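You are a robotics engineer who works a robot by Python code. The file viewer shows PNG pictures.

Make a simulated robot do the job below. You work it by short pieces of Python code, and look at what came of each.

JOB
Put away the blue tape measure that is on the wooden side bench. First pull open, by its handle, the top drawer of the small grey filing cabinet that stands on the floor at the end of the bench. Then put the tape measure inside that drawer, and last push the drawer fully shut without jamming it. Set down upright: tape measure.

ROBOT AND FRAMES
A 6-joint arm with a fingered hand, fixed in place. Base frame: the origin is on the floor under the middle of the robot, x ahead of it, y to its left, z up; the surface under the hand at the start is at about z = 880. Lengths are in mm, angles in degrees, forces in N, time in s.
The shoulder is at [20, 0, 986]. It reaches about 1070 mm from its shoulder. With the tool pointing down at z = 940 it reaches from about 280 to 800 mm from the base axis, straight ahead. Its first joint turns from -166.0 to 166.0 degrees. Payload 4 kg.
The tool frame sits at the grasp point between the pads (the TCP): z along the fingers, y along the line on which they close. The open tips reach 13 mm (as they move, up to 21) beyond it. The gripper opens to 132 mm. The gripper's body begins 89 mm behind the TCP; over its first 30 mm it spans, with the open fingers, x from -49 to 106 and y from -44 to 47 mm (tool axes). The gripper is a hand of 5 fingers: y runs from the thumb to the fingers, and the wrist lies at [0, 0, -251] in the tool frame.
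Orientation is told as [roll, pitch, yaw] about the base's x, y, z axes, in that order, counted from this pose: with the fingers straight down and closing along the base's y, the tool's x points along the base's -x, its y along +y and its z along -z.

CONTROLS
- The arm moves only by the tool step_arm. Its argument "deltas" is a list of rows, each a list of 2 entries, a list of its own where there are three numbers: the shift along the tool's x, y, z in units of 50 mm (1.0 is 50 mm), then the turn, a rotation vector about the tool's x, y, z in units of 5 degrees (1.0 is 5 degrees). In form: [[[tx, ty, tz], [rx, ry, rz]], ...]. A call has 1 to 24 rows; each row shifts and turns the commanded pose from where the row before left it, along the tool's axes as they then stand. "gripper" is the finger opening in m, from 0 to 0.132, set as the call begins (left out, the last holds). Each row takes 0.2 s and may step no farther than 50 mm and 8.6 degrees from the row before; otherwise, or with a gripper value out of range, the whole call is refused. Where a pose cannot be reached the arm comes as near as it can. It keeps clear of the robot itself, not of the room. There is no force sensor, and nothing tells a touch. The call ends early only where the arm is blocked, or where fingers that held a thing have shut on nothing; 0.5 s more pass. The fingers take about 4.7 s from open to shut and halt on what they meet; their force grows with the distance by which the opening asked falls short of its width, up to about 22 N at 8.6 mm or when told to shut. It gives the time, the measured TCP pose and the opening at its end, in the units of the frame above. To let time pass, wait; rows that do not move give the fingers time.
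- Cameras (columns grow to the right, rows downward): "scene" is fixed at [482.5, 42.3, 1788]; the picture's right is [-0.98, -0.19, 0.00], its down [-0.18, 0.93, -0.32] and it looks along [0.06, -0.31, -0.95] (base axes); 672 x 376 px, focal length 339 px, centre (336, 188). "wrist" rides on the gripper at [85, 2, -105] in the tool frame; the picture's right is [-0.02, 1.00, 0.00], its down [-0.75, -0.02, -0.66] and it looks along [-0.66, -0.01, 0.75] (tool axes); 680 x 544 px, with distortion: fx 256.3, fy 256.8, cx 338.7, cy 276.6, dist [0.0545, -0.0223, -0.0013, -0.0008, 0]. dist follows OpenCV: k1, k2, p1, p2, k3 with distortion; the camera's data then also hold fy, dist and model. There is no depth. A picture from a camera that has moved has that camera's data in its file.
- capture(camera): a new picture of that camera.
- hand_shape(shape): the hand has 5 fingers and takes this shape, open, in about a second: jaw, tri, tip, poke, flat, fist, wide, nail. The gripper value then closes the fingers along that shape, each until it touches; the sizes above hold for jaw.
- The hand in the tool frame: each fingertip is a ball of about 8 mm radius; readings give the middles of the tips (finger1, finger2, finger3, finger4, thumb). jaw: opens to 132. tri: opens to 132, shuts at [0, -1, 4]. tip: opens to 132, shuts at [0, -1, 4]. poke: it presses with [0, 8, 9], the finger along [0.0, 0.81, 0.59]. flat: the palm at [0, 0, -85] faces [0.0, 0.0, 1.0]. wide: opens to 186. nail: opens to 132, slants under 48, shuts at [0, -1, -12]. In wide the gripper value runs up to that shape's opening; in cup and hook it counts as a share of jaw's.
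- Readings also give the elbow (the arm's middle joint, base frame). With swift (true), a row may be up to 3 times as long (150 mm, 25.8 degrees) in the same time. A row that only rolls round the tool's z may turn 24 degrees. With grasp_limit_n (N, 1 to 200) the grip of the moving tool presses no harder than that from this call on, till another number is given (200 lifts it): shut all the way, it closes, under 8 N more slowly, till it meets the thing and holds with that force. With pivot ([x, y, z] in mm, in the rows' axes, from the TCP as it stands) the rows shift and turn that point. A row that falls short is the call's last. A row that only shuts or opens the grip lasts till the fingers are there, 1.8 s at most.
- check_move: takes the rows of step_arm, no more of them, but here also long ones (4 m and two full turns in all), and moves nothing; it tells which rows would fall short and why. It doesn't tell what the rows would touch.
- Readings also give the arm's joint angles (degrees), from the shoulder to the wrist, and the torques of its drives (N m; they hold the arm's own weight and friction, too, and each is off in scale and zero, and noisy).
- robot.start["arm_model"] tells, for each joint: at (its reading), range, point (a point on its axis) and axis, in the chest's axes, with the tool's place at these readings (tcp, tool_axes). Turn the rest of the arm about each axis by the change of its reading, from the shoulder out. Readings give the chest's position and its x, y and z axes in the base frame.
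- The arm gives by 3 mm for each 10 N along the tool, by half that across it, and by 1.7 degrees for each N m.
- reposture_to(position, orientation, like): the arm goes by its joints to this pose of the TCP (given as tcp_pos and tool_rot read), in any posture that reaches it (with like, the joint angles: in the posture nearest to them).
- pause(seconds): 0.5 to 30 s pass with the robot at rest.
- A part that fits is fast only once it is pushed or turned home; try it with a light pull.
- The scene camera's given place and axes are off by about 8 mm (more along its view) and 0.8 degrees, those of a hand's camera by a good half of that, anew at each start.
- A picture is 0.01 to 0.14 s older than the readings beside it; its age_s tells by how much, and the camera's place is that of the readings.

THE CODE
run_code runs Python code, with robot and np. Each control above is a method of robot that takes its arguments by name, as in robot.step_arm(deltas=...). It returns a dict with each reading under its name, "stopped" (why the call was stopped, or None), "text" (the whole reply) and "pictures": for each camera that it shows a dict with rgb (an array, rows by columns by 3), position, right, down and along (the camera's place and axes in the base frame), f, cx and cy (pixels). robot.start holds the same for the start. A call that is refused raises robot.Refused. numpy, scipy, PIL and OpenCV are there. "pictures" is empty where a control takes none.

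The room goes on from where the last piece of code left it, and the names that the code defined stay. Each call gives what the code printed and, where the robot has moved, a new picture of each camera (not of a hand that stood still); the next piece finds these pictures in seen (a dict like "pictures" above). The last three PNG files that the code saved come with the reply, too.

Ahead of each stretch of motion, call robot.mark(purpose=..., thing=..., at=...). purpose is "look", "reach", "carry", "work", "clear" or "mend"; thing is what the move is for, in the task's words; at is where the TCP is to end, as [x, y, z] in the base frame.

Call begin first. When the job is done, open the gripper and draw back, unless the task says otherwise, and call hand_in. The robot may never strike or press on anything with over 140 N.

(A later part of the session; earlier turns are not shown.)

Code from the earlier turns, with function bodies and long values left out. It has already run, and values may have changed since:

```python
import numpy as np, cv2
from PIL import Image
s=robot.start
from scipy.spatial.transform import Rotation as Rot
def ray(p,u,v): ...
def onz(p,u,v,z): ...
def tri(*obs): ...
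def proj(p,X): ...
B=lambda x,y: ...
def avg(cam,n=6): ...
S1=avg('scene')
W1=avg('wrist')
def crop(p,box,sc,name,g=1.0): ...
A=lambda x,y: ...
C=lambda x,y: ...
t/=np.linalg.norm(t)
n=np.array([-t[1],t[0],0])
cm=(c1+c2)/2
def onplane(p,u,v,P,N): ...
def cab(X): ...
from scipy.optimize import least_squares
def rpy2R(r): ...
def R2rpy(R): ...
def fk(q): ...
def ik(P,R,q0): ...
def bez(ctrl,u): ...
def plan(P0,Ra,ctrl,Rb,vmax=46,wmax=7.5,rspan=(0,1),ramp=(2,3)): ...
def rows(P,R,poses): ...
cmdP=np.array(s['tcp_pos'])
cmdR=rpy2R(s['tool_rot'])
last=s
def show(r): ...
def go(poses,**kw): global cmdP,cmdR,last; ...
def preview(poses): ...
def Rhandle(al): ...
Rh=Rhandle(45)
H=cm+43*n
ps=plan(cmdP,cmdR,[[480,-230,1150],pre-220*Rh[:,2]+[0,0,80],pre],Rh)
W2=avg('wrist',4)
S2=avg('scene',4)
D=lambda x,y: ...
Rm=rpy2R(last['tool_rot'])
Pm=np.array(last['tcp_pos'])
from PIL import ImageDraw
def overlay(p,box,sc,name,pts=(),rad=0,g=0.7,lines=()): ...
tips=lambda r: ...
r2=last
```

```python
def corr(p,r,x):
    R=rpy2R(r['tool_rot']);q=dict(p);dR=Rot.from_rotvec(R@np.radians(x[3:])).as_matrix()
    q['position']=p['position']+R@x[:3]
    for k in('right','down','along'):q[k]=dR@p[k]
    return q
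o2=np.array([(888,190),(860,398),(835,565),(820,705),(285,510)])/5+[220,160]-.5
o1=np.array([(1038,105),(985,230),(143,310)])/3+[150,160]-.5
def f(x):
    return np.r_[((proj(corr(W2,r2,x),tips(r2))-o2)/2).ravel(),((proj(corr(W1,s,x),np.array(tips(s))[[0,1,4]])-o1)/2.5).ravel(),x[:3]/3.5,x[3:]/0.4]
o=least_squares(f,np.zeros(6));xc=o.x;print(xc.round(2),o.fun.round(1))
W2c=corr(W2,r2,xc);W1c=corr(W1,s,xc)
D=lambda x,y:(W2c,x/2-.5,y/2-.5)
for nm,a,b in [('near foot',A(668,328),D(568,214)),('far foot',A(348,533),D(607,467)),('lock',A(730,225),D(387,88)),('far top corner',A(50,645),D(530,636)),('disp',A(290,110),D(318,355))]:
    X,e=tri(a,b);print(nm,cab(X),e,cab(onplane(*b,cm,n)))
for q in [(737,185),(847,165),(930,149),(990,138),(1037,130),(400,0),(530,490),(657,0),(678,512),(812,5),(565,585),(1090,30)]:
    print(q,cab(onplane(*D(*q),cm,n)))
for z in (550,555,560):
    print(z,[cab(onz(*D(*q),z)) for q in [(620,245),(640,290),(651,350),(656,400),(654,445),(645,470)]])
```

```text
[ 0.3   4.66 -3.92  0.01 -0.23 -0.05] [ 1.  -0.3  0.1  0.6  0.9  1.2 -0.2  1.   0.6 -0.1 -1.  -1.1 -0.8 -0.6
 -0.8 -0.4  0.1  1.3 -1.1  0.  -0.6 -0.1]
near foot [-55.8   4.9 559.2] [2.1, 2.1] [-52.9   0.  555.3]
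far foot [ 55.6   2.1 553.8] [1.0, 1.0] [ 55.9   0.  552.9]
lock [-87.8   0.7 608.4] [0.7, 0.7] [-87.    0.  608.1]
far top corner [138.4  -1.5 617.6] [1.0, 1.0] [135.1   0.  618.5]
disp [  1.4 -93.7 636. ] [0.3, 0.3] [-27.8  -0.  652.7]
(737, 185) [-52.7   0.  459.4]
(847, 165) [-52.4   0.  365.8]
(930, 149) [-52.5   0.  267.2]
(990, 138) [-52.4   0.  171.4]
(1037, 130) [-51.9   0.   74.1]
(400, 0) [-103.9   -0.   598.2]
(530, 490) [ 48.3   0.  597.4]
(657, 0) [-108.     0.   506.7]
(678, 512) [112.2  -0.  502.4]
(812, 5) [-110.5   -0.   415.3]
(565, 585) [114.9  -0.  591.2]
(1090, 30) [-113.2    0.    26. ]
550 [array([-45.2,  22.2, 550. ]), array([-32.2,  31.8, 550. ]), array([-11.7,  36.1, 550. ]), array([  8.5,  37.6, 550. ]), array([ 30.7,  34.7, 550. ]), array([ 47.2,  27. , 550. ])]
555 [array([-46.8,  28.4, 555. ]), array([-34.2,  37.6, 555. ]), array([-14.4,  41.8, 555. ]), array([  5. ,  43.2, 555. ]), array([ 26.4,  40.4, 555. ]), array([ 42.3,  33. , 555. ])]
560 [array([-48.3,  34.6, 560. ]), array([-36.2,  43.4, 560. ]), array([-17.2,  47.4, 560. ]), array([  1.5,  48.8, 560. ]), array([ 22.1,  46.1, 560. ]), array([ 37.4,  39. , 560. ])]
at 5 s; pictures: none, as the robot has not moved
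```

```python
def uncab(a,b,z):
    X=cm+a*t+b*n;X[2]=z;return X
H=uncab(0.5,44,555.5)
G=H+1.5*Rh[:,2]+0.5*Rh[:,1]
robot.mark(purpose='reach',thing='handle of the top drawer',at=G.round().tolist())
ps=plan(cmdP,cmdR,[G-50*Rh[:,2],G],Rh,vmax=28,ramp=(1,3))
r3=go(ps,gripper=0.034)
W3=corr(avg('wrist',3),r3,xc)
overlay(W3,(0,0,680,544),2,'a.png',[H,uncab(-55,2,555.5),uncab(55,2,555.5)],5)
```

```text
stopped None
clock 6.5
tcp_pos [697.8, -134.6, 553.3]
tool_rot [-45.3, -0.1, 45.1]
grip_width 33.9
fingertips [[35.0, 24.9, 5.4], [11.9, 25.5, 5.4], [-11.7, 24.8, 4.7], [-35.6, 25.5, 5.0], [-0.4, -26.9, 2.7]]
joint angles [-4.1, 75.4, 0.0, 94.4, 34.6, -19.4, -128.1]
joint torques [0.14, -33.11, -1.59, -4.51, 1.03, -0.97, -0.32]
cmd [ 697.7 -132.6  554.1] [-45.   0.  45.]
at 6 s; pictures: scene, wrist, a.png
```

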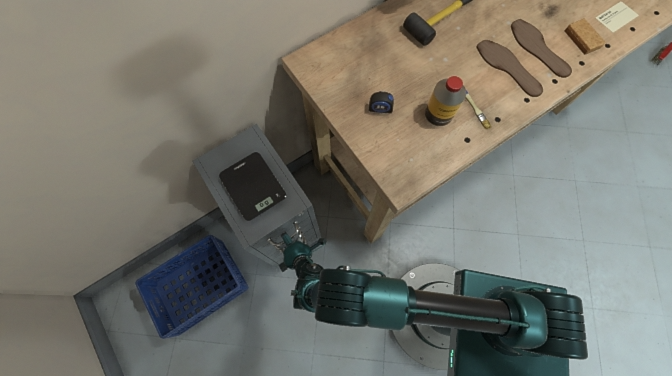

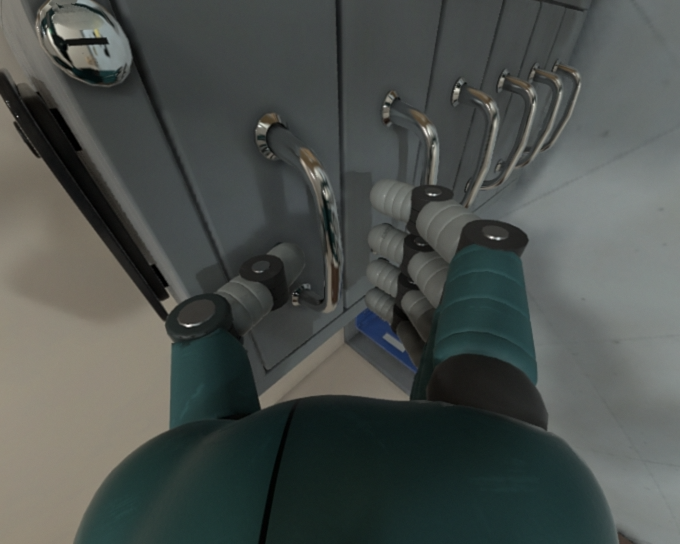

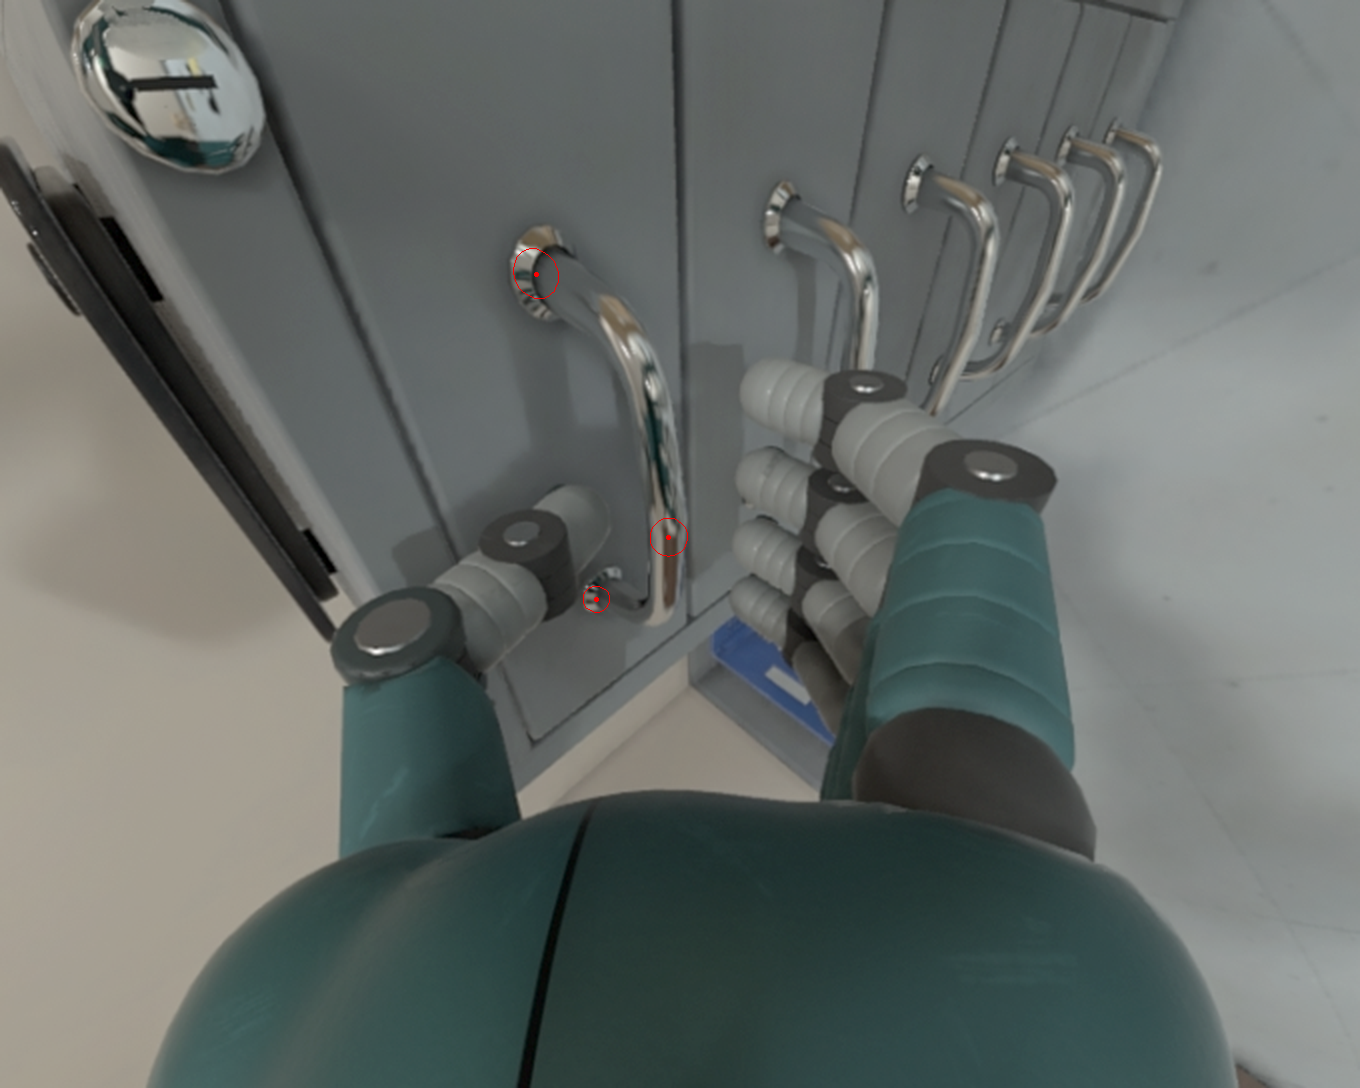

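```python
E=lambda x,y:(W3,x/2-.5,y/2-.5)
for nm,a,b in [('near foot',E(545,273),D(568,214)),('far foot',E(604,591),D(607,467)),('slot a',E(132,86),D(373,91)),('slot b',E(215,82),D(409,91)),('dr corner',E(691,620),D(678,512)),('2nd',E(782,217),D(737,185))]:
    X,e=tri(a,b);print(nm,cab(X),e,cab(onplane(*a,cm,n)))
print(cab(onplane(*E(533,745),cm,n)),cab(np.array(r3['tcp_pos'])))
```

```text
near foot [-47.4 -28.3 535.2] [0.7, 0.7] [-54.3  -0.  551.9]
far foot [ 59.4  -3.8 549.1] [1.0, 1.0] [ 55.7  -0.  550.4]
slot a [-87.1  -1.5 611.4] [0.7, 0.7] [-87.8  -0.  611.6]
slot b [-87.1  -3.1 600.8] [0.8, 0.8] [-87.8  -0.  601.4]
dr corner [ 1.128e+02 -4.000e-01  5.018e+02] [0.1, 0.1] [112.2  -0.  502.1]
2nd [-53.6   1.2 460.1] [0.9, 0.9] [-54.1  -0.  457.8]
[112.7   0.  595.7] [ -0.8  41.9 553.3]
at 6 s; pictures: none, as the robot has not moved
```

```python
G=cmdP+3.5*Rh[:,2]
robot.mark(purpose='reach',thing='handle of the top drawer',at=G.round().tolist())
r4=go([(G,Rh)]*6,gripper=0.0)
print(cab(np.array(r4['tcp_pos'])))
W4=corr(avg('wrist',2),r4,xc)
overlay(W4,(200,90,480,350),4,'a.png')
```

```text
stopped None
clock 8.1
tcp_pos [700.1, -136.3, 551.9]
tool_rot [-45.3, -0.1, 45.1]
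grip_width 6.0
fingertips [[34.9, 8.0, 5.3], [12.3, 9.7, 4.9], [-12.1, 11.1, 4.4], [-34.9, 8.6, 4.8], [-0.9, -14.6, 2.4]]
joint angles [-3.8, 75.7, 0.0, 93.9, 34.4, -19.4, -128.4]
joint torques [1.04, -33.71, -2.0, -5.37, 1.36, -0.95, -0.27]
cmd [ 699.5 -134.4  551.6] [-45.   0.  45.]
[-4.000e-01  3.900e+01  5.519e+02]
at 8 s; pictures: scene, wrist, a.png
```

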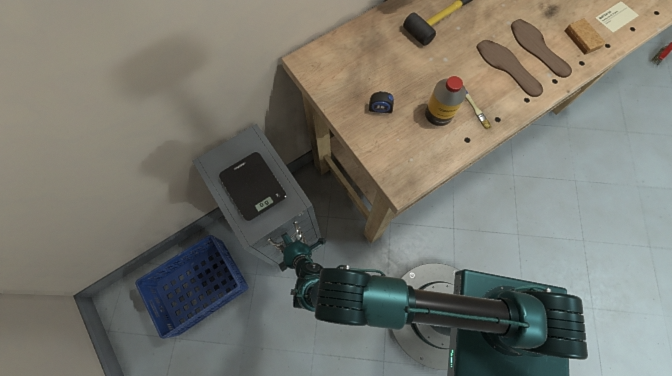

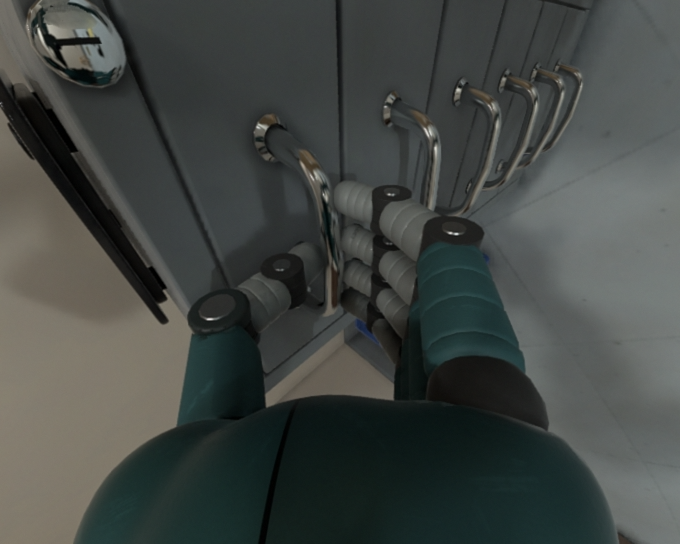

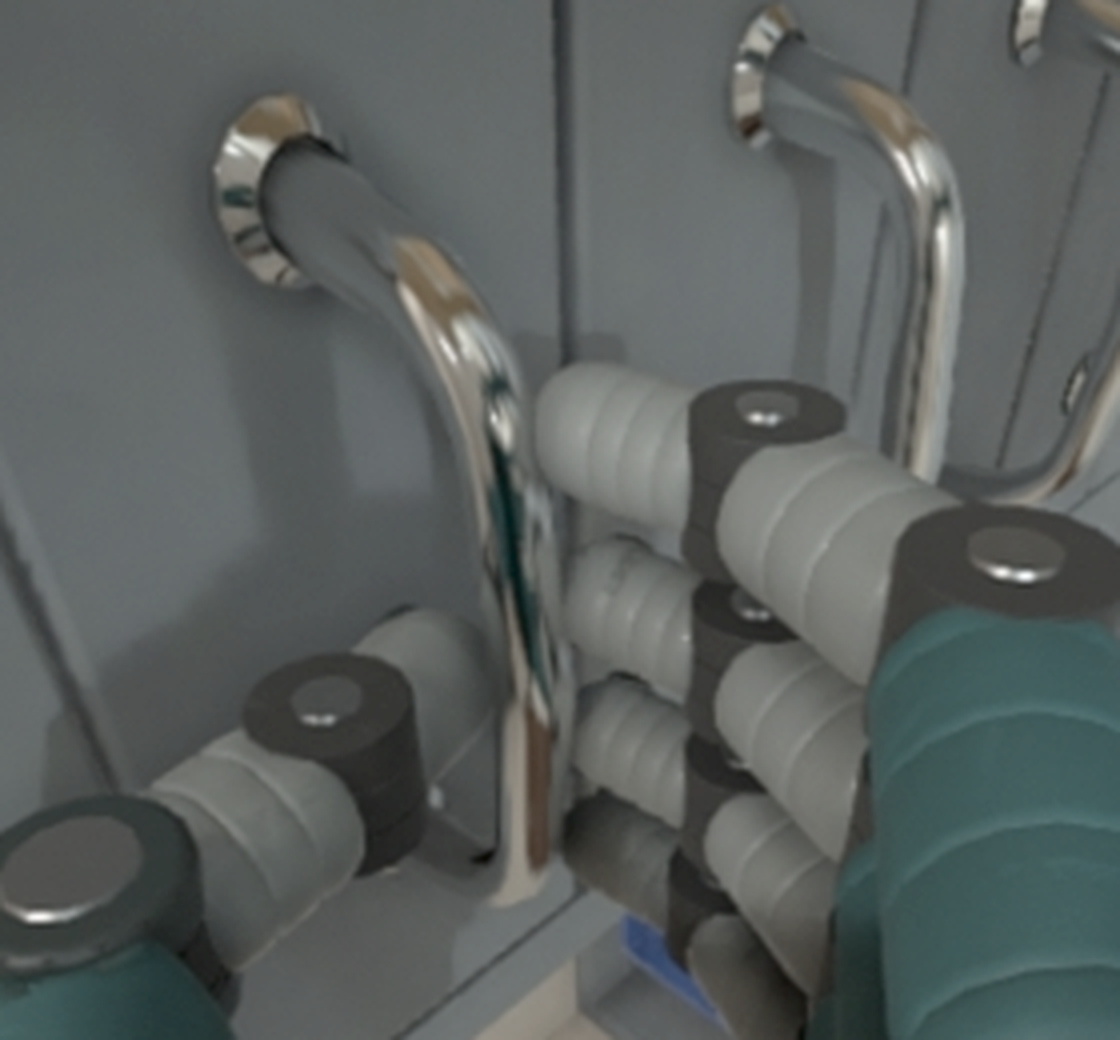

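```python
G0=cmdP.copy()
T=G0+180*n
robot.mark(purpose='work',thing='top drawer, pull open by its handle',at=T.round().tolist())
ps=plan(cmdP,cmdR,[T],Rh,vmax=16,ramp=(5,4));print(len(ps))
r5=go(ps)
print(cab(np.array(r5['tcp_pos'])))
W5=corr(avg('wrist',2),r5,xc);S5=avg('scene',4)
crop(S5,(220,160,380,320),7,'a.png',0.7)
```

```text
16
stopped None
clock 11.8
tcp_pos [573.4, -8.5, 552.1]
tool_rot [-45.1, -0.1, 45.1]
grip_width 5.0
fingertips [[35.2, 7.0, 5.2], [12.1, 9.4, 5.6], [-12.1, 9.1, 5.0], [-34.3, 8.3, 4.7], [-0.3, -13.6, 3.0]]
joint angles [-23.0, 75.0, 0.0, 113.8, 45.0, -21.8, -99.6]
joint torques [0.09, -30.54, -2.2, 0.32, 1.71, -0.08, -0.17]
cmd [572.2  -7.2 551.6] [-45.   0.  45.]
[4.000e-01 2.190e+02 5.521e+02]
at 12 s; pictures: scene, wrist, a.png
```

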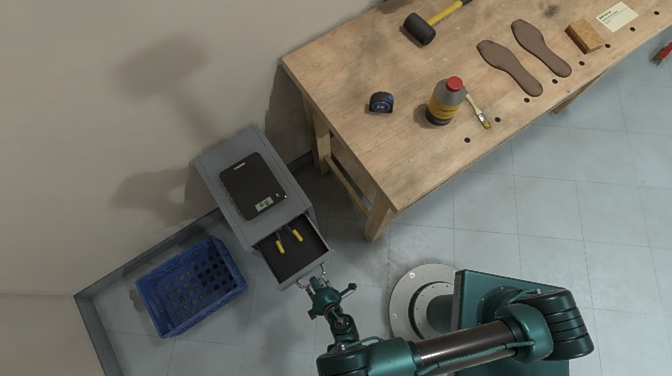

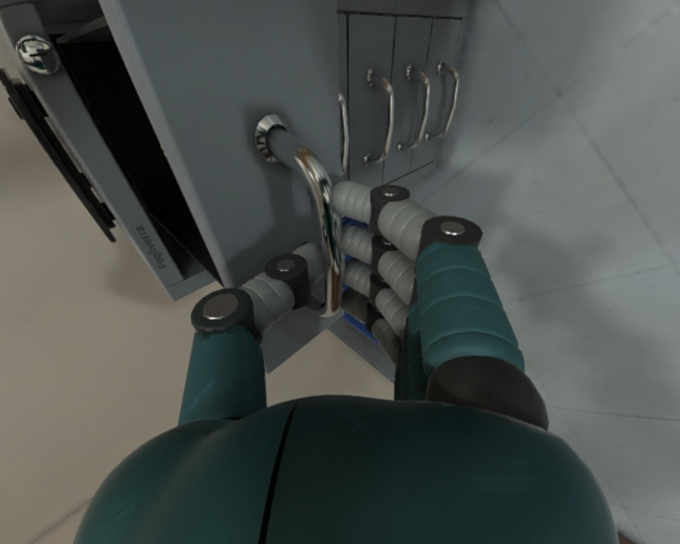

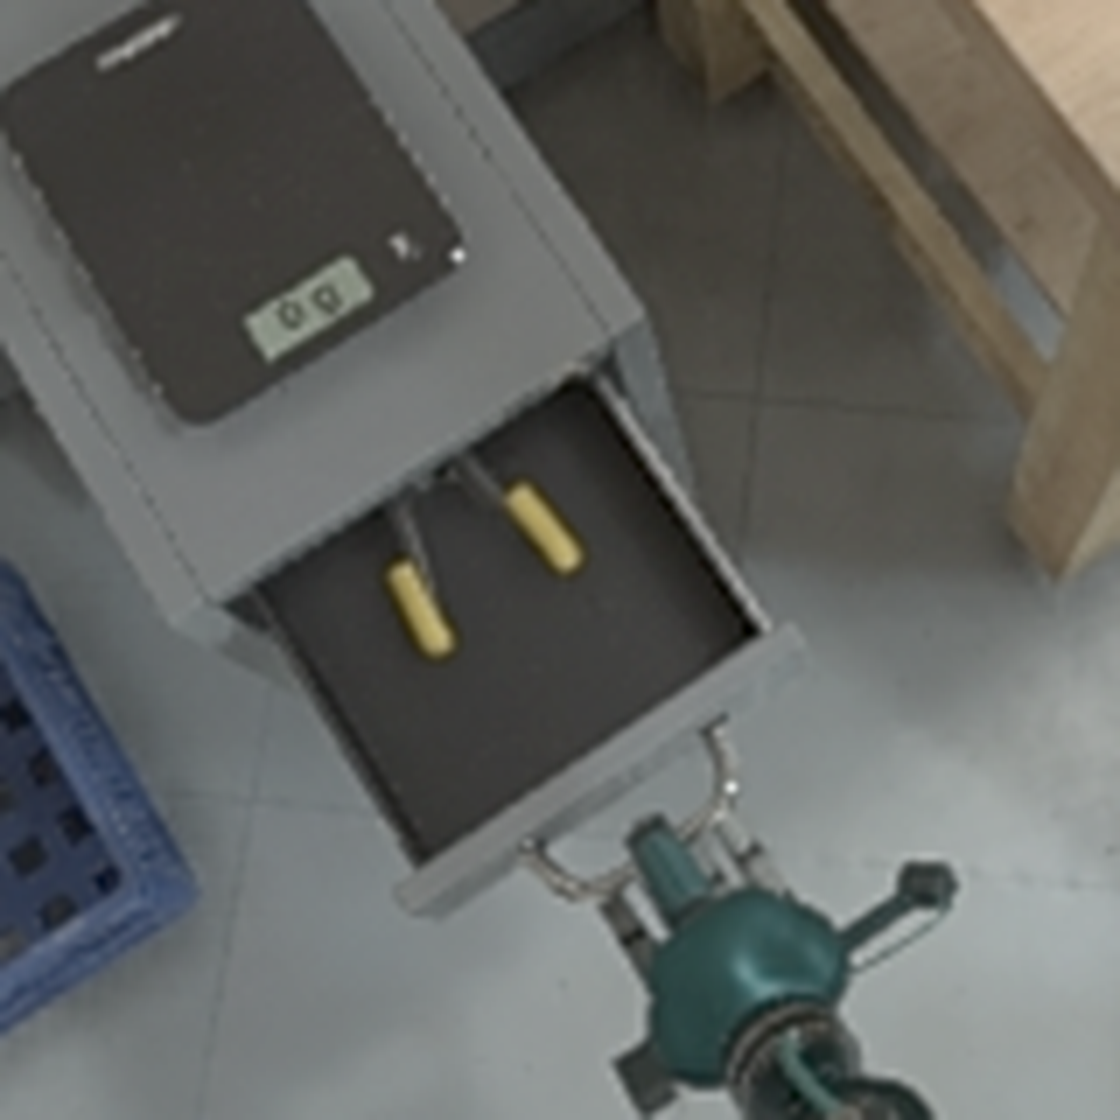

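```python
F=lambda x,y:(S5,220+x/7-.5,160+y/7-.5)
print('front top',[cab(onz(*F(*q),596)) for q in [(395,885),(790,622),(803,648),(412,912)]])
print('walls',[cab(onz(*F(*q),580)) for q in [(590,375),(760,628),(250,595),(418,866)]])
print('floor',[cab(onz(*F(*q),515)) for q in [(442,658),(572,575),(575,385),(742,632),(270,600),(430,858)]])
crop(S2,(360,80,405,122),22,'a.png',0.6)
crop(W1,(280,238,330,300),16,'b.png',0.6)
crop(W5,(0,0,280,320),4,'c.png',0.45)
```

```text
front top [array([113.4, 165.5, 596. ]), array([-115.,  167.,  596.]), array([-113.2,  181.3,  596. ]), array([113. , 180.8, 596. ])]
walls [array([-1.008e+02, -5.000e-01,  5.800e+02]), array([-101.9,  159. ,  580. ]), array([1.039e+02, 4.000e-01, 5.800e+02]), array([101.3, 162. , 580. ])]
floor [array([ 42.9,  69.2, 515. ]), array([-37.8,  70.4, 515. ]), array([-94.8, -17.5, 515. ]), array([-96.7, 146.7, 515. ]), array([103.4,  -8.5, 515. ]), array([101.1, 153.6, 515. ])]
at 12 s; pictures: a.png, b.png, c.png
```

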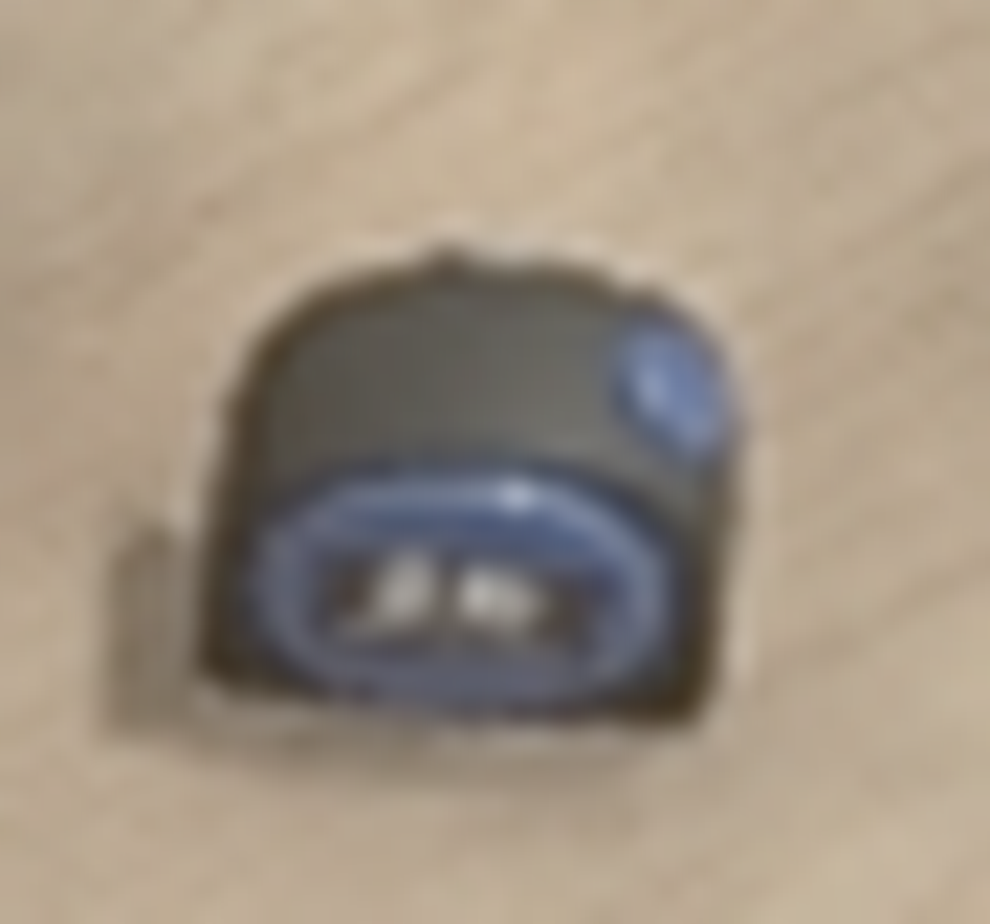

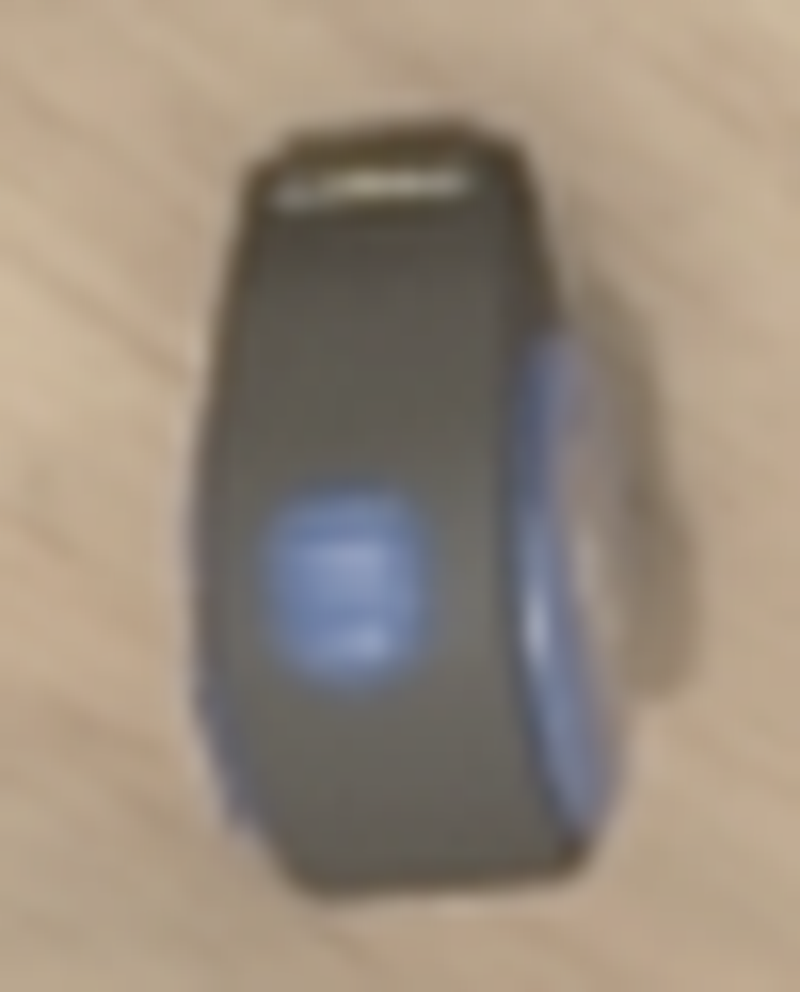

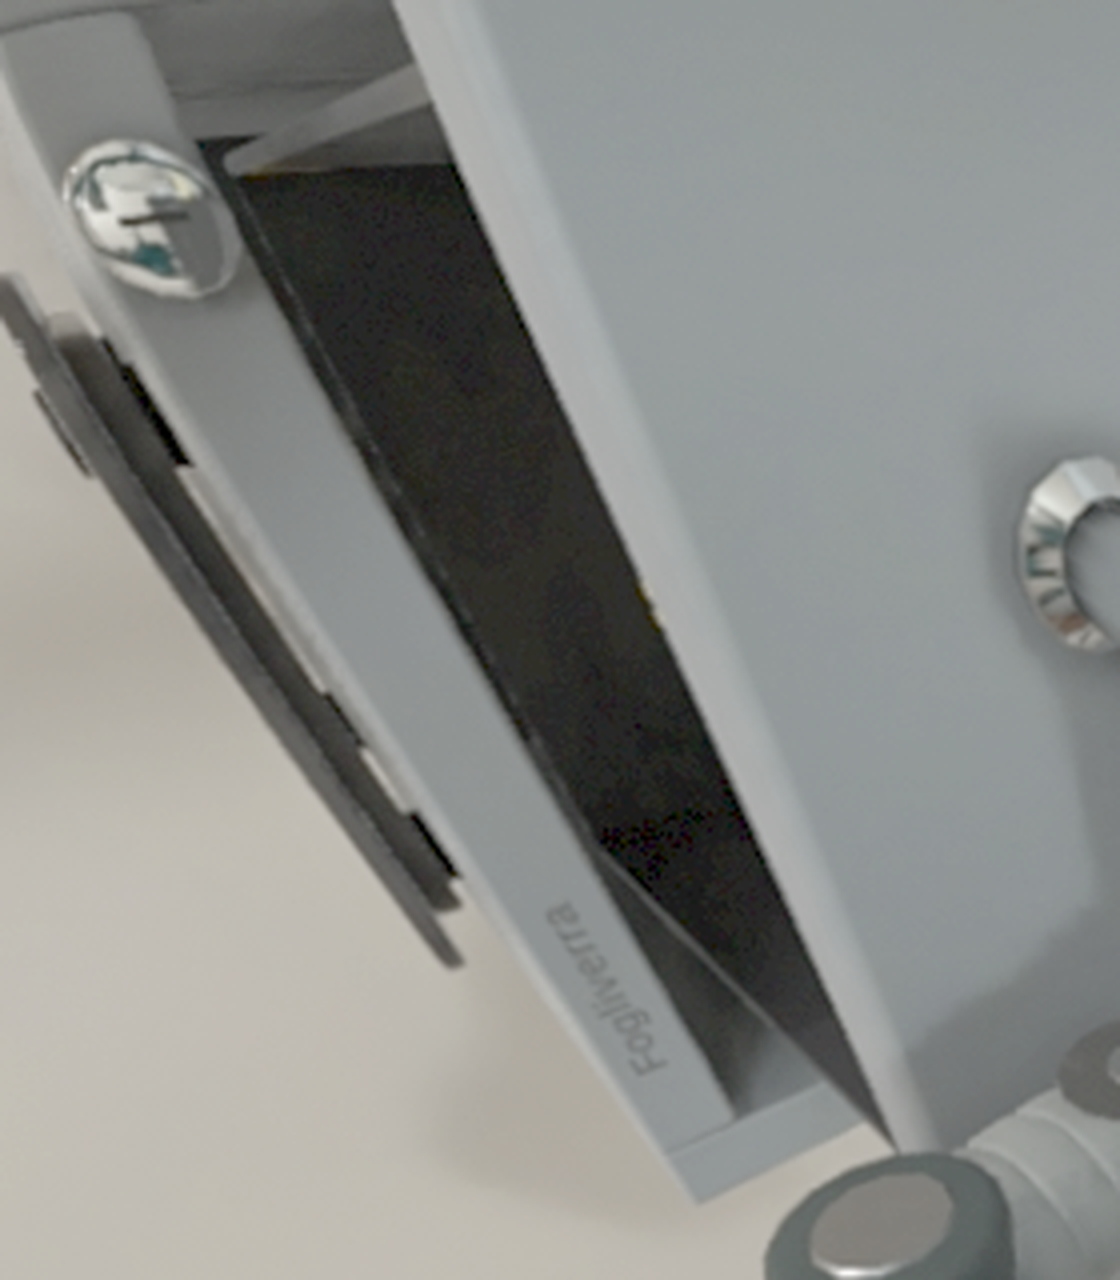

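```python
T=G0+220*n
robot.mark(purpose='work',thing='top drawer, pull open by its handle',at=T.round().tolist())
ps=plan(cmdP,cmdR,[T],Rh,vmax=14,ramp=(1,2));print(len(ps))
r6=go(ps)
print(cab(np.array(r6['tcp_pos'])))
S6=avg('scene',4)
crop(S6,(220,160,380,320),7,'a.png',0.7)
B=lambda x,y:(S2,360+x/22-.5,80+y/22-.5)
C=lambda x,y:(W1c,280+x/16-.5,238+y/16-.5)
print('button',tri(B(668,388),C(348,590)))
print('corner',tri(B(700,722),C(522,140)))
print('base',onz(*B(700,722),880),onz(*B(200,690),880),onz(*C(522,140),880),onz(*C(245,165),880))
print('hole',tri((S1,340+890/7-.5,50+630/7-.5),(W1c,334,68.5)),tri((S1,340+406/7-.5,50+629/7-.5),(W1c,260+510/5-.5,200+143/5-.5)))
print('cap',tri((S1,340+803/7-.5,50+228/7-.5),(W1c,257,208)))
```

```text
5
stopped None
clock 13.2
tcp_pos [545.3, 19.9, 552.3]
tool_rot [-45.2, 0.0, 45.0]
grip_width 5.1
fingertips [[35.3, 7.0, 4.2], [12.1, 9.4, 5.6], [-12.1, 9.1, 5.0], [-34.3, 8.3, 4.7], [-0.3, -13.6, 3.0]]
joint angles [-28.4, 75.4, 0.0, 116.8, 46.4, -20.3, -92.9]
joint torques [-1.28, -28.73, -1.14, -0.93, 1.06, -0.67, -0.33]
cmd [543.9  21.1 551.6] [-45.   0.  45.]
[  0.7 259.  552.3]
button (array([ 437. , -531.3,  946.3]), [1.3, 1.3])
corner (array([ 422.1, -517.2,  891.7]), [1.3, 1.3])
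base [ 421.93095121 -525.84328889  880.        ] [ 490.74525542 -517.52703331  880.        ] [ 429.07586588 -517.72814373  880.        ] [ 431.81607039 -548.18236764  880.        ]
hole (array([ 193.9, -471.3,  891.6]), [0.3, 0.3]) (array([ 391.3, -434.5,  887.1]), [0.8, 0.8])
cap (array([ 282.8, -544.9, 1035.5]), [3.8, 3.8])
at 13 s; pictures: scene, wrist, a.png
```

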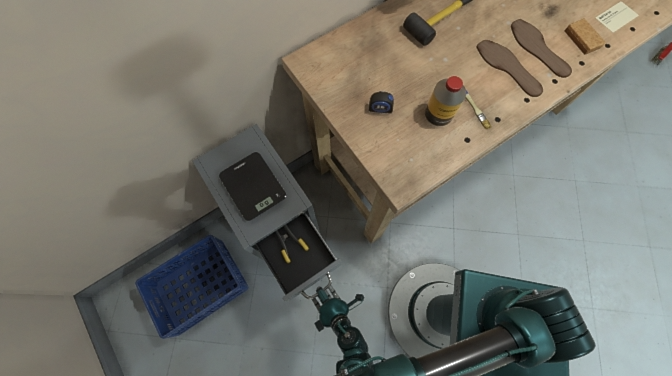

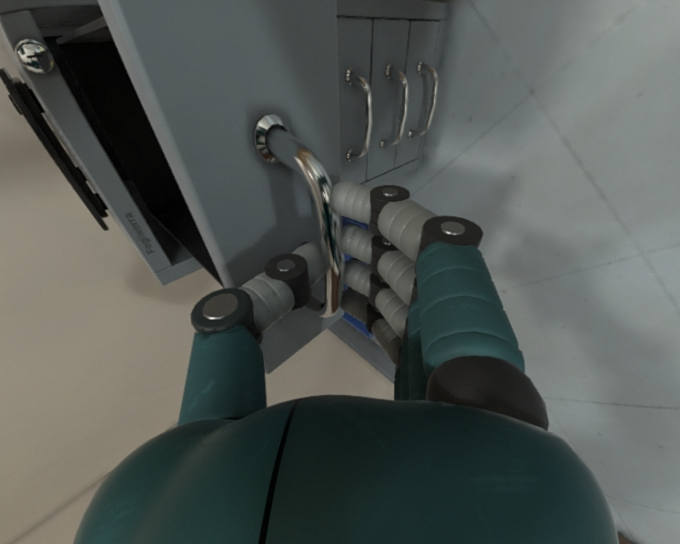

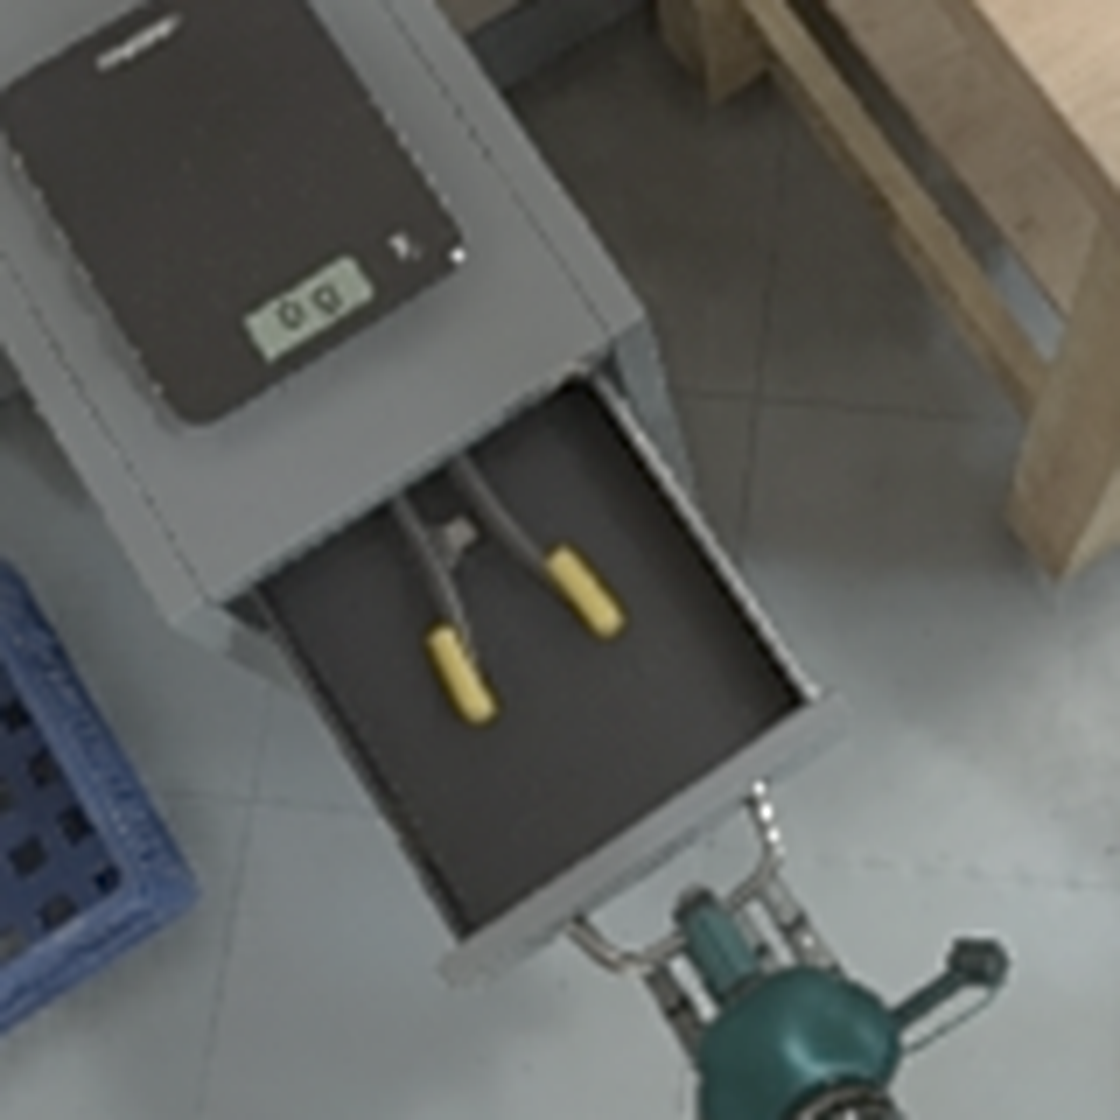

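```python
Gopen=cmdP.copy()
back=cmdP-45*Rh[:,2]+[0,0,25]
ps1=plan(cmdP,cmdR,[cmdP-40*Rh[:,2],back],Rh,vmax=35,ramp=(2,0))
Rt=rpy2R([0,0,6]);preT=np.array([458,-534,1020.])
ps2=plan(back,Rh,[back+[0,0,330],[540,-150,1120],[465,-520,1130],preT],Rt,vmax=48,ramp=(1,3))
print(len(ps1),len(ps2))
preview(ps1+ps2)
```

```text
3 21
[539.  26. 560.] [5.000e-01 2.684e+02 5.597e+02] [-30.  74.   0. 118.  46. -20. -92.] 0.0
[529.  36. 577.] [5.000e-01 2.815e+02 5.775e+02] [-31.  72.   0. 121.  47. -19. -90.] 0.0
[521.  44. 608.] [5.000e-01 2.926e+02 6.084e+02] [-33.  68.   0. 124.  46. -17. -90.] 0.0
[521.  43. 632.] [3.000e-01 2.923e+02 6.319e+02] [-32.  64.   0. 126.  45. -16. -91.] 0.0
[522.  40. 679.] [ -1.8 289.9 678.7] [-31.  57.   0. 129.  43. -13. -95.] 0.0
[522.  33. 725.] [ -6.3 284.9 725.2] [-29.  49.   0. 130.  40.  -9. -99.] 0.0
[522.  23. 771.] [-13.6 277.  770.9] [ -27.   42.    0.  131.   38.   -4. -104.] 0.0
[523.   7. 815.] [-24.2 266.2 815.3] [ -23.   35.    0.  131.   35.    1. -109.] 0.0
[523. -12. 858.] [-38.1 252.3 857.9] [ -20.   28.    0.  130.   33.    7. -114.] 0.0
[522. -37. 898.] [-55.7 235.4 898. ] [ -15.   23.    0.  128.   31.   12. -120.] 0.0
[521. -66. 935.] [-76.9 215.7 935. ] [ -10.   18.    0.  125.   29.   18. -125.] 0.0
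[519. -99. 968.] [-101.5  193.6  968.3] [  -5.   15.    0.  122.   26.   24. -130.] 0.0
[ 517. -135.  998.] [-129.2  169.6  997.6] [   1.   12.    0.  118.   24.   30. -135.] 0.0
[ 513. -175. 1023.] [-159.5  144.  1022.8] [   8.   11.    0.  114.   22.   35. -139.] 0.0
[ 509. -216. 1044.] [-192.1  117.4 1043.6] [  14.   12.    0.  109.   19.   40. -143.] 0.0
[ 504. -260. 1060.] [-226.4   90.1 1060.2] [  21.   13.    0.  104.   17.   45. -147.] 0.0
[ 499. -305. 1072.] [-262.3   62.4 1072.3] [  27.   15.    0.   98.   14.   51. -149.] 0.0
[ 492. -351. 1080.] [-299.3   34.5 1080. ] [  32.   18.    0.   92.   12.   56. -151.] 0.0
[ 485. -397. 1083.] [-337.1    6.9 1082.7] [  37.   22.    0.   85.   10.   61. -153.] 0.0
[ 477. -443. 1079.] [-375.3  -20.2 1079.4] [  42.   26.    0.   78.    8.   66. -153.] 0.0
[ 469. -488. 1068.] [-412.8  -45.8 1067.8] [  46.   32.    0.   69.    6.   72. -153.] 0.0
[ 462. -518. 1050.] [-438.1  -62.3 1050. ] [  49.   37.    0.   63.    4.   76. -151.] 0.0
[ 459. -531. 1031.] [-450.   -69.4 1031.3] [  50.   40.    0.   60.    1.   78. -149.] 0.0
[ 458. -534. 1020.] [-452.9  -70.8 1020. ] [  51.   41.    0.   60.   -0.   79. -147.] 0.0
24 every row is in reach
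fingertips at the last pose, as now bent (base frame): [[421.0, -531.0, 1016.0], [444.0, -527.0, 1015.0], [468.0, -524.0, 1015.0], [491.0, -523.0, 1015.0], [458.0, -548.0, 1017.0]]
at 13 s; pictures: scene, wrist
```

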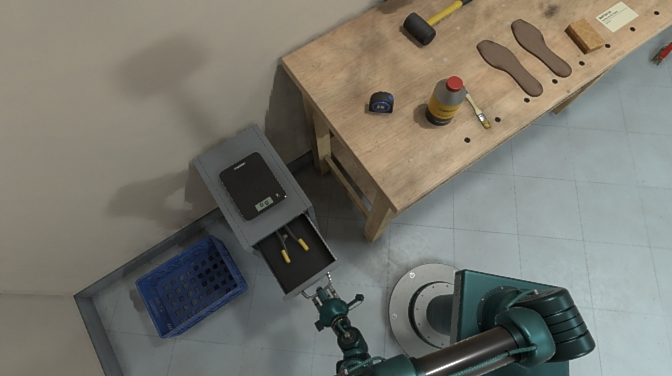

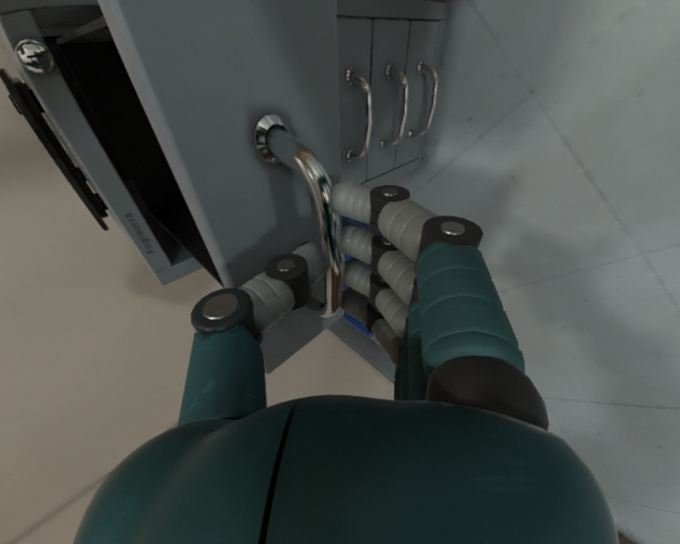

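```python
robot.mark(purpose='clear',thing='handle of the top drawer',at=back.round().tolist())
r=go([(cmdP,cmdR)],gripper=0.030)
if r['grip_width']>22:
    r=go(ps1)
    if not r['stopped']:
        robot.mark(purpose='reach',thing='blue tape measure',at=[458,-534,920])
        r7=go(ps2,gripper=0.066)
        W7=corr(avg('wrist',3),r7,xc);S7=avg('scene',4)
        overlay(W7,(260,130,420,270),7,'a.png')
        crop(S7,(220,160,380,320),7,'b.png',0.7)
```

```text
stopped None
clock 14.6
tcp_pos [543.3, 21.3, 552.3]
tool_rot [-45.2, 0.0, 45.0]
grip_width 28.8
fingertips [[34.8, 21.8, 5.1], [11.5, 23.0, 5.4], [-11.6, 22.2, 6.4], [-36.0, 23.7, 5.1], [0.8, -26.3, 2.6]]
joint angles [-28.5, 75.4, 0.0, 116.8, 46.4, -20.3, -92.9]
joint torques [1.42, -29.11, -1.74, 0.03, 1.59, -0.44, -0.18]
cmd [543.9  21.1 551.6] [-45.   0.  45.]
stopped None
clock 15.6
tcp_pos [523.3, 43.0, 608.6]
tool_rot [-45.1, 0.0, 45.1]
grip_width 29.0
fingertips [[35.9, 23.3, 5.0], [11.5, 23.0, 5.4], [-12.1, 23.3, 6.4], [-36.0, 23.7, 5.1], [0.8, -26.3, 2.6]]
joint angles [-32.7, 68.0, 0.0, 124.0, 46.4, -17.3, -90.1]
joint torques [-0.04, -28.66, -1.46, -0.59, 1.6, -0.26, -0.22]
cmd [521.4  43.6 608.4] [-45.   0.  45.]
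stopped None
clock 20.2
tcp_pos [456.0, -533.3, 1021.2]
tool_rot [0.0, -0.2, 5.8]
grip_width 65.9
fingertips [[34.9, 40.4, 5.2], [12.1, 41.4, 5.8], [-12.2, 41.0, 5.9], [-35.0, 41.0, 5.0], [0.1, -43.1, 3.2]]
joint angles [50.8, 41.2, 0.0, 59.9, -0.6, 78.8, -146.2]
joint torques [0.54, -30.67, -2.61, -10.71, -0.48, -0.24, -0.23]
cmd [ 458. -534. 1020.] [-0.  0.  6.]
at 20 s; pictures: scene, wrist, a.png, b.png
```

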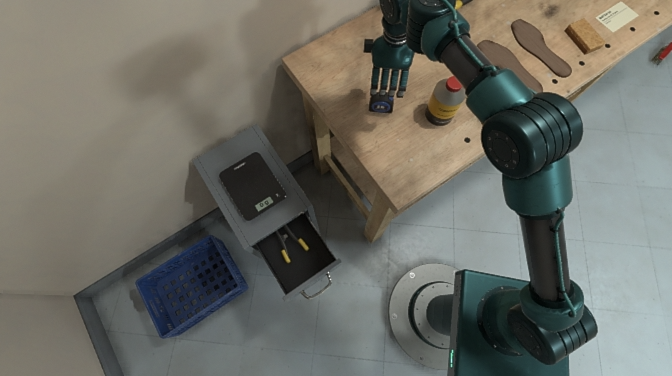

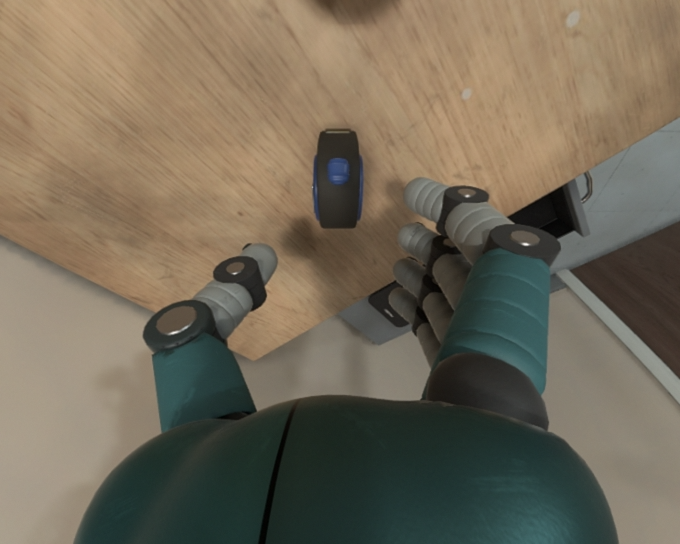

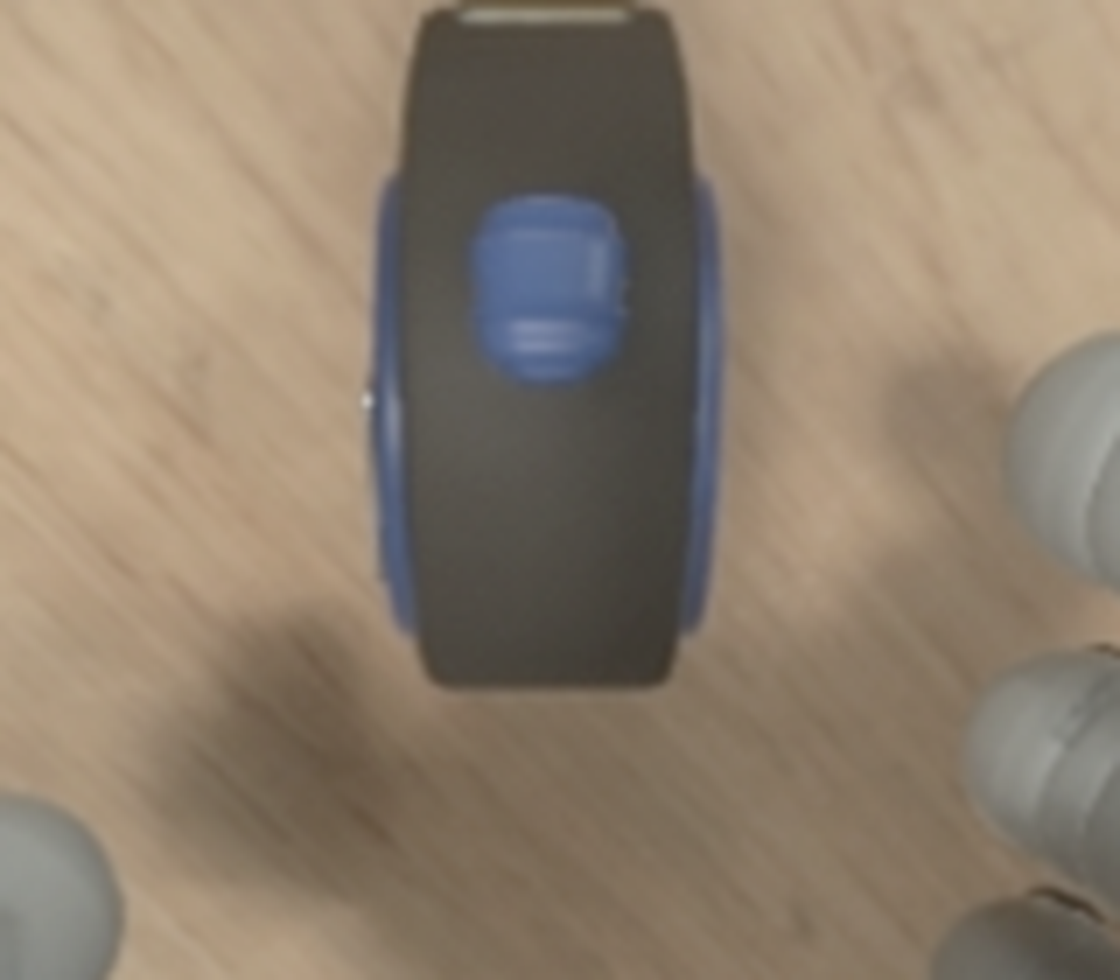

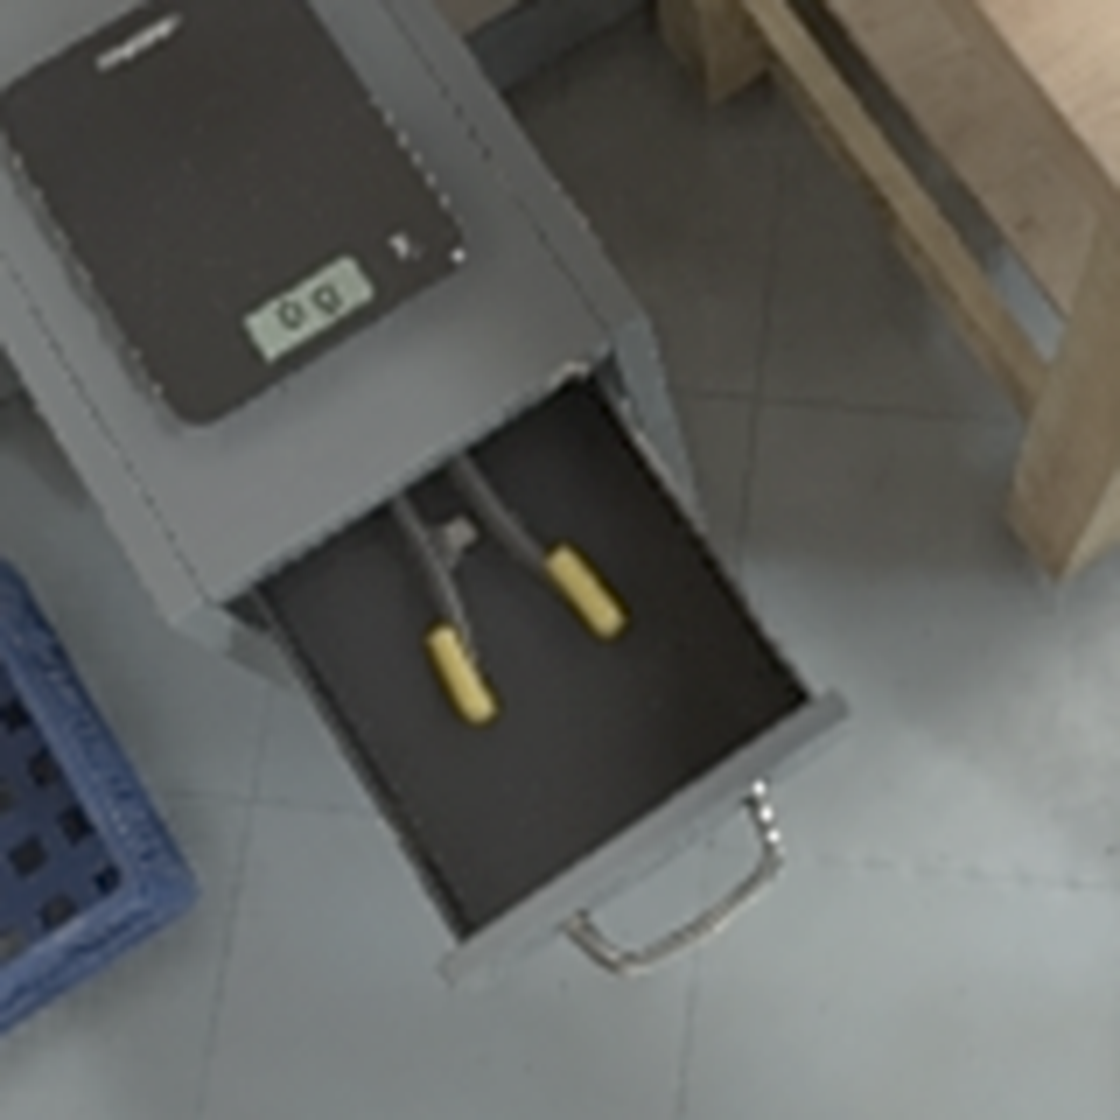

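```python
K=lambda x,y:(W7,260+x/7-.5,130+y/7-.5)
def blob(p,u,v,r=6):
    a=p['rgb'][int(v)-r:int(v)+r+1,int(u)-r:int(u)+r+1].astype(float);w=a[...,2]-0.6*a[...,0];w=np.clip(w-(np.median(w)+w.max())/2,0,None)
    yy,xx=np.mgrid[:2*r+1,:2*r+1];return p,int(u)-r+(w*xx).sum()/w.sum(),int(v)-r+(w*yy).sum()/w.sum()
print('spot1',tri(blob(W7,467,94,9),blob(W1c,362,228)),tri(blob(W7,467,94,9),blob(S2,398,139,4)))
print('spot2',tri(blob(W7,573,18,14),blob(W1c,400,200)))
print('button',tri(K(548,288),C(348,590)),tri(K(548,288),B(668,388)))
print('hook',tri(K(545,15),C(372,188)))
print('corner',tri((W7,256,360),(S2,281,58)))
for zb in (880,884):
    print(zb,[onz(*K(*q),zb).round(1) for q in [(425,10),(672,10)]],[onz(*K(*q),zb+32).round(1) for q in [(395,178),(405,635),(705,178),(690,635),(372,410),(725,410)]])
# side-plane outline
ex=Rt[:,0]*-1;ey=Rt[:,1]
c0=np.array([458,-531,0.])
for nm,o_,off in [('discL',B(248,595),17),('discR',B(680,610),17),('discT',B(480,470),17),('discB',B(450,712),17),('baseL',B(200,690),15),('baseR',B(700,722),15),('top',B(480,450),15),('top2',B(490,270),-15)]:
    X=onplane(*o_,c0+off*ey,ey);print(nm,((X-c0)@ex).round(1),X[2].round(1))
overlay(W7,(290,115,390,240),8,'a.png')
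```

```text
spot1 (array([ 393.4, -434.8,  880.4]), [1.7, 1.7]) (array([ 391.7, -437.2,  882.6]), [0.7, 0.7])
spot2 (array([ 346.6, -379.1,  879.8]), [1.8, 1.8])
button (array([ 436.6, -531.9,  944.6]), [1.5, 1.5]) (array([ 436.7, -533.6,  944.3]), [0.8, 0.8])
hook (array([ 423.7, -533.4,  895.1]), [1.6, 1.6])
corner (array([ 798.4, -650.6,  884.6]), [1.2, 1.2])
880 [array([ 427.2, -549.4,  880. ]), array([ 424.6, -519.3,  880. ])] [array([ 436.8, -550.7,  912. ]), array([ 494.1, -548.1,  912. ]), array([ 433.8, -515.7,  912. ]), array([ 490.8, -509.7,  912. ]), array([ 463.6, -553. ,  912. ]), array([ 459.9, -509.5,  912. ])]
884 [array([ 426.3, -549.2,  884. ]), array([ 423.7, -519.6,  884. ])] [array([ 435.6, -550.5,  916. ]), array([ 491.9, -547.9,  916. ]), array([ 432.7, -516.1,  916. ]), array([ 488.6, -510.2,  916. ]), array([ 461.9, -552.7,  916. ]), array([ 458.3, -510. ,  916. ])]
discL 30.4 916.0
discR -26.7 920.4
discT 3.6 949.5
discB 0.3 890.8
baseL 34.4 888.2
baseR -34.0 889.9
top 3.9 951.0
top2 3.5 947.0
at 20 s; pictures: a.png
```

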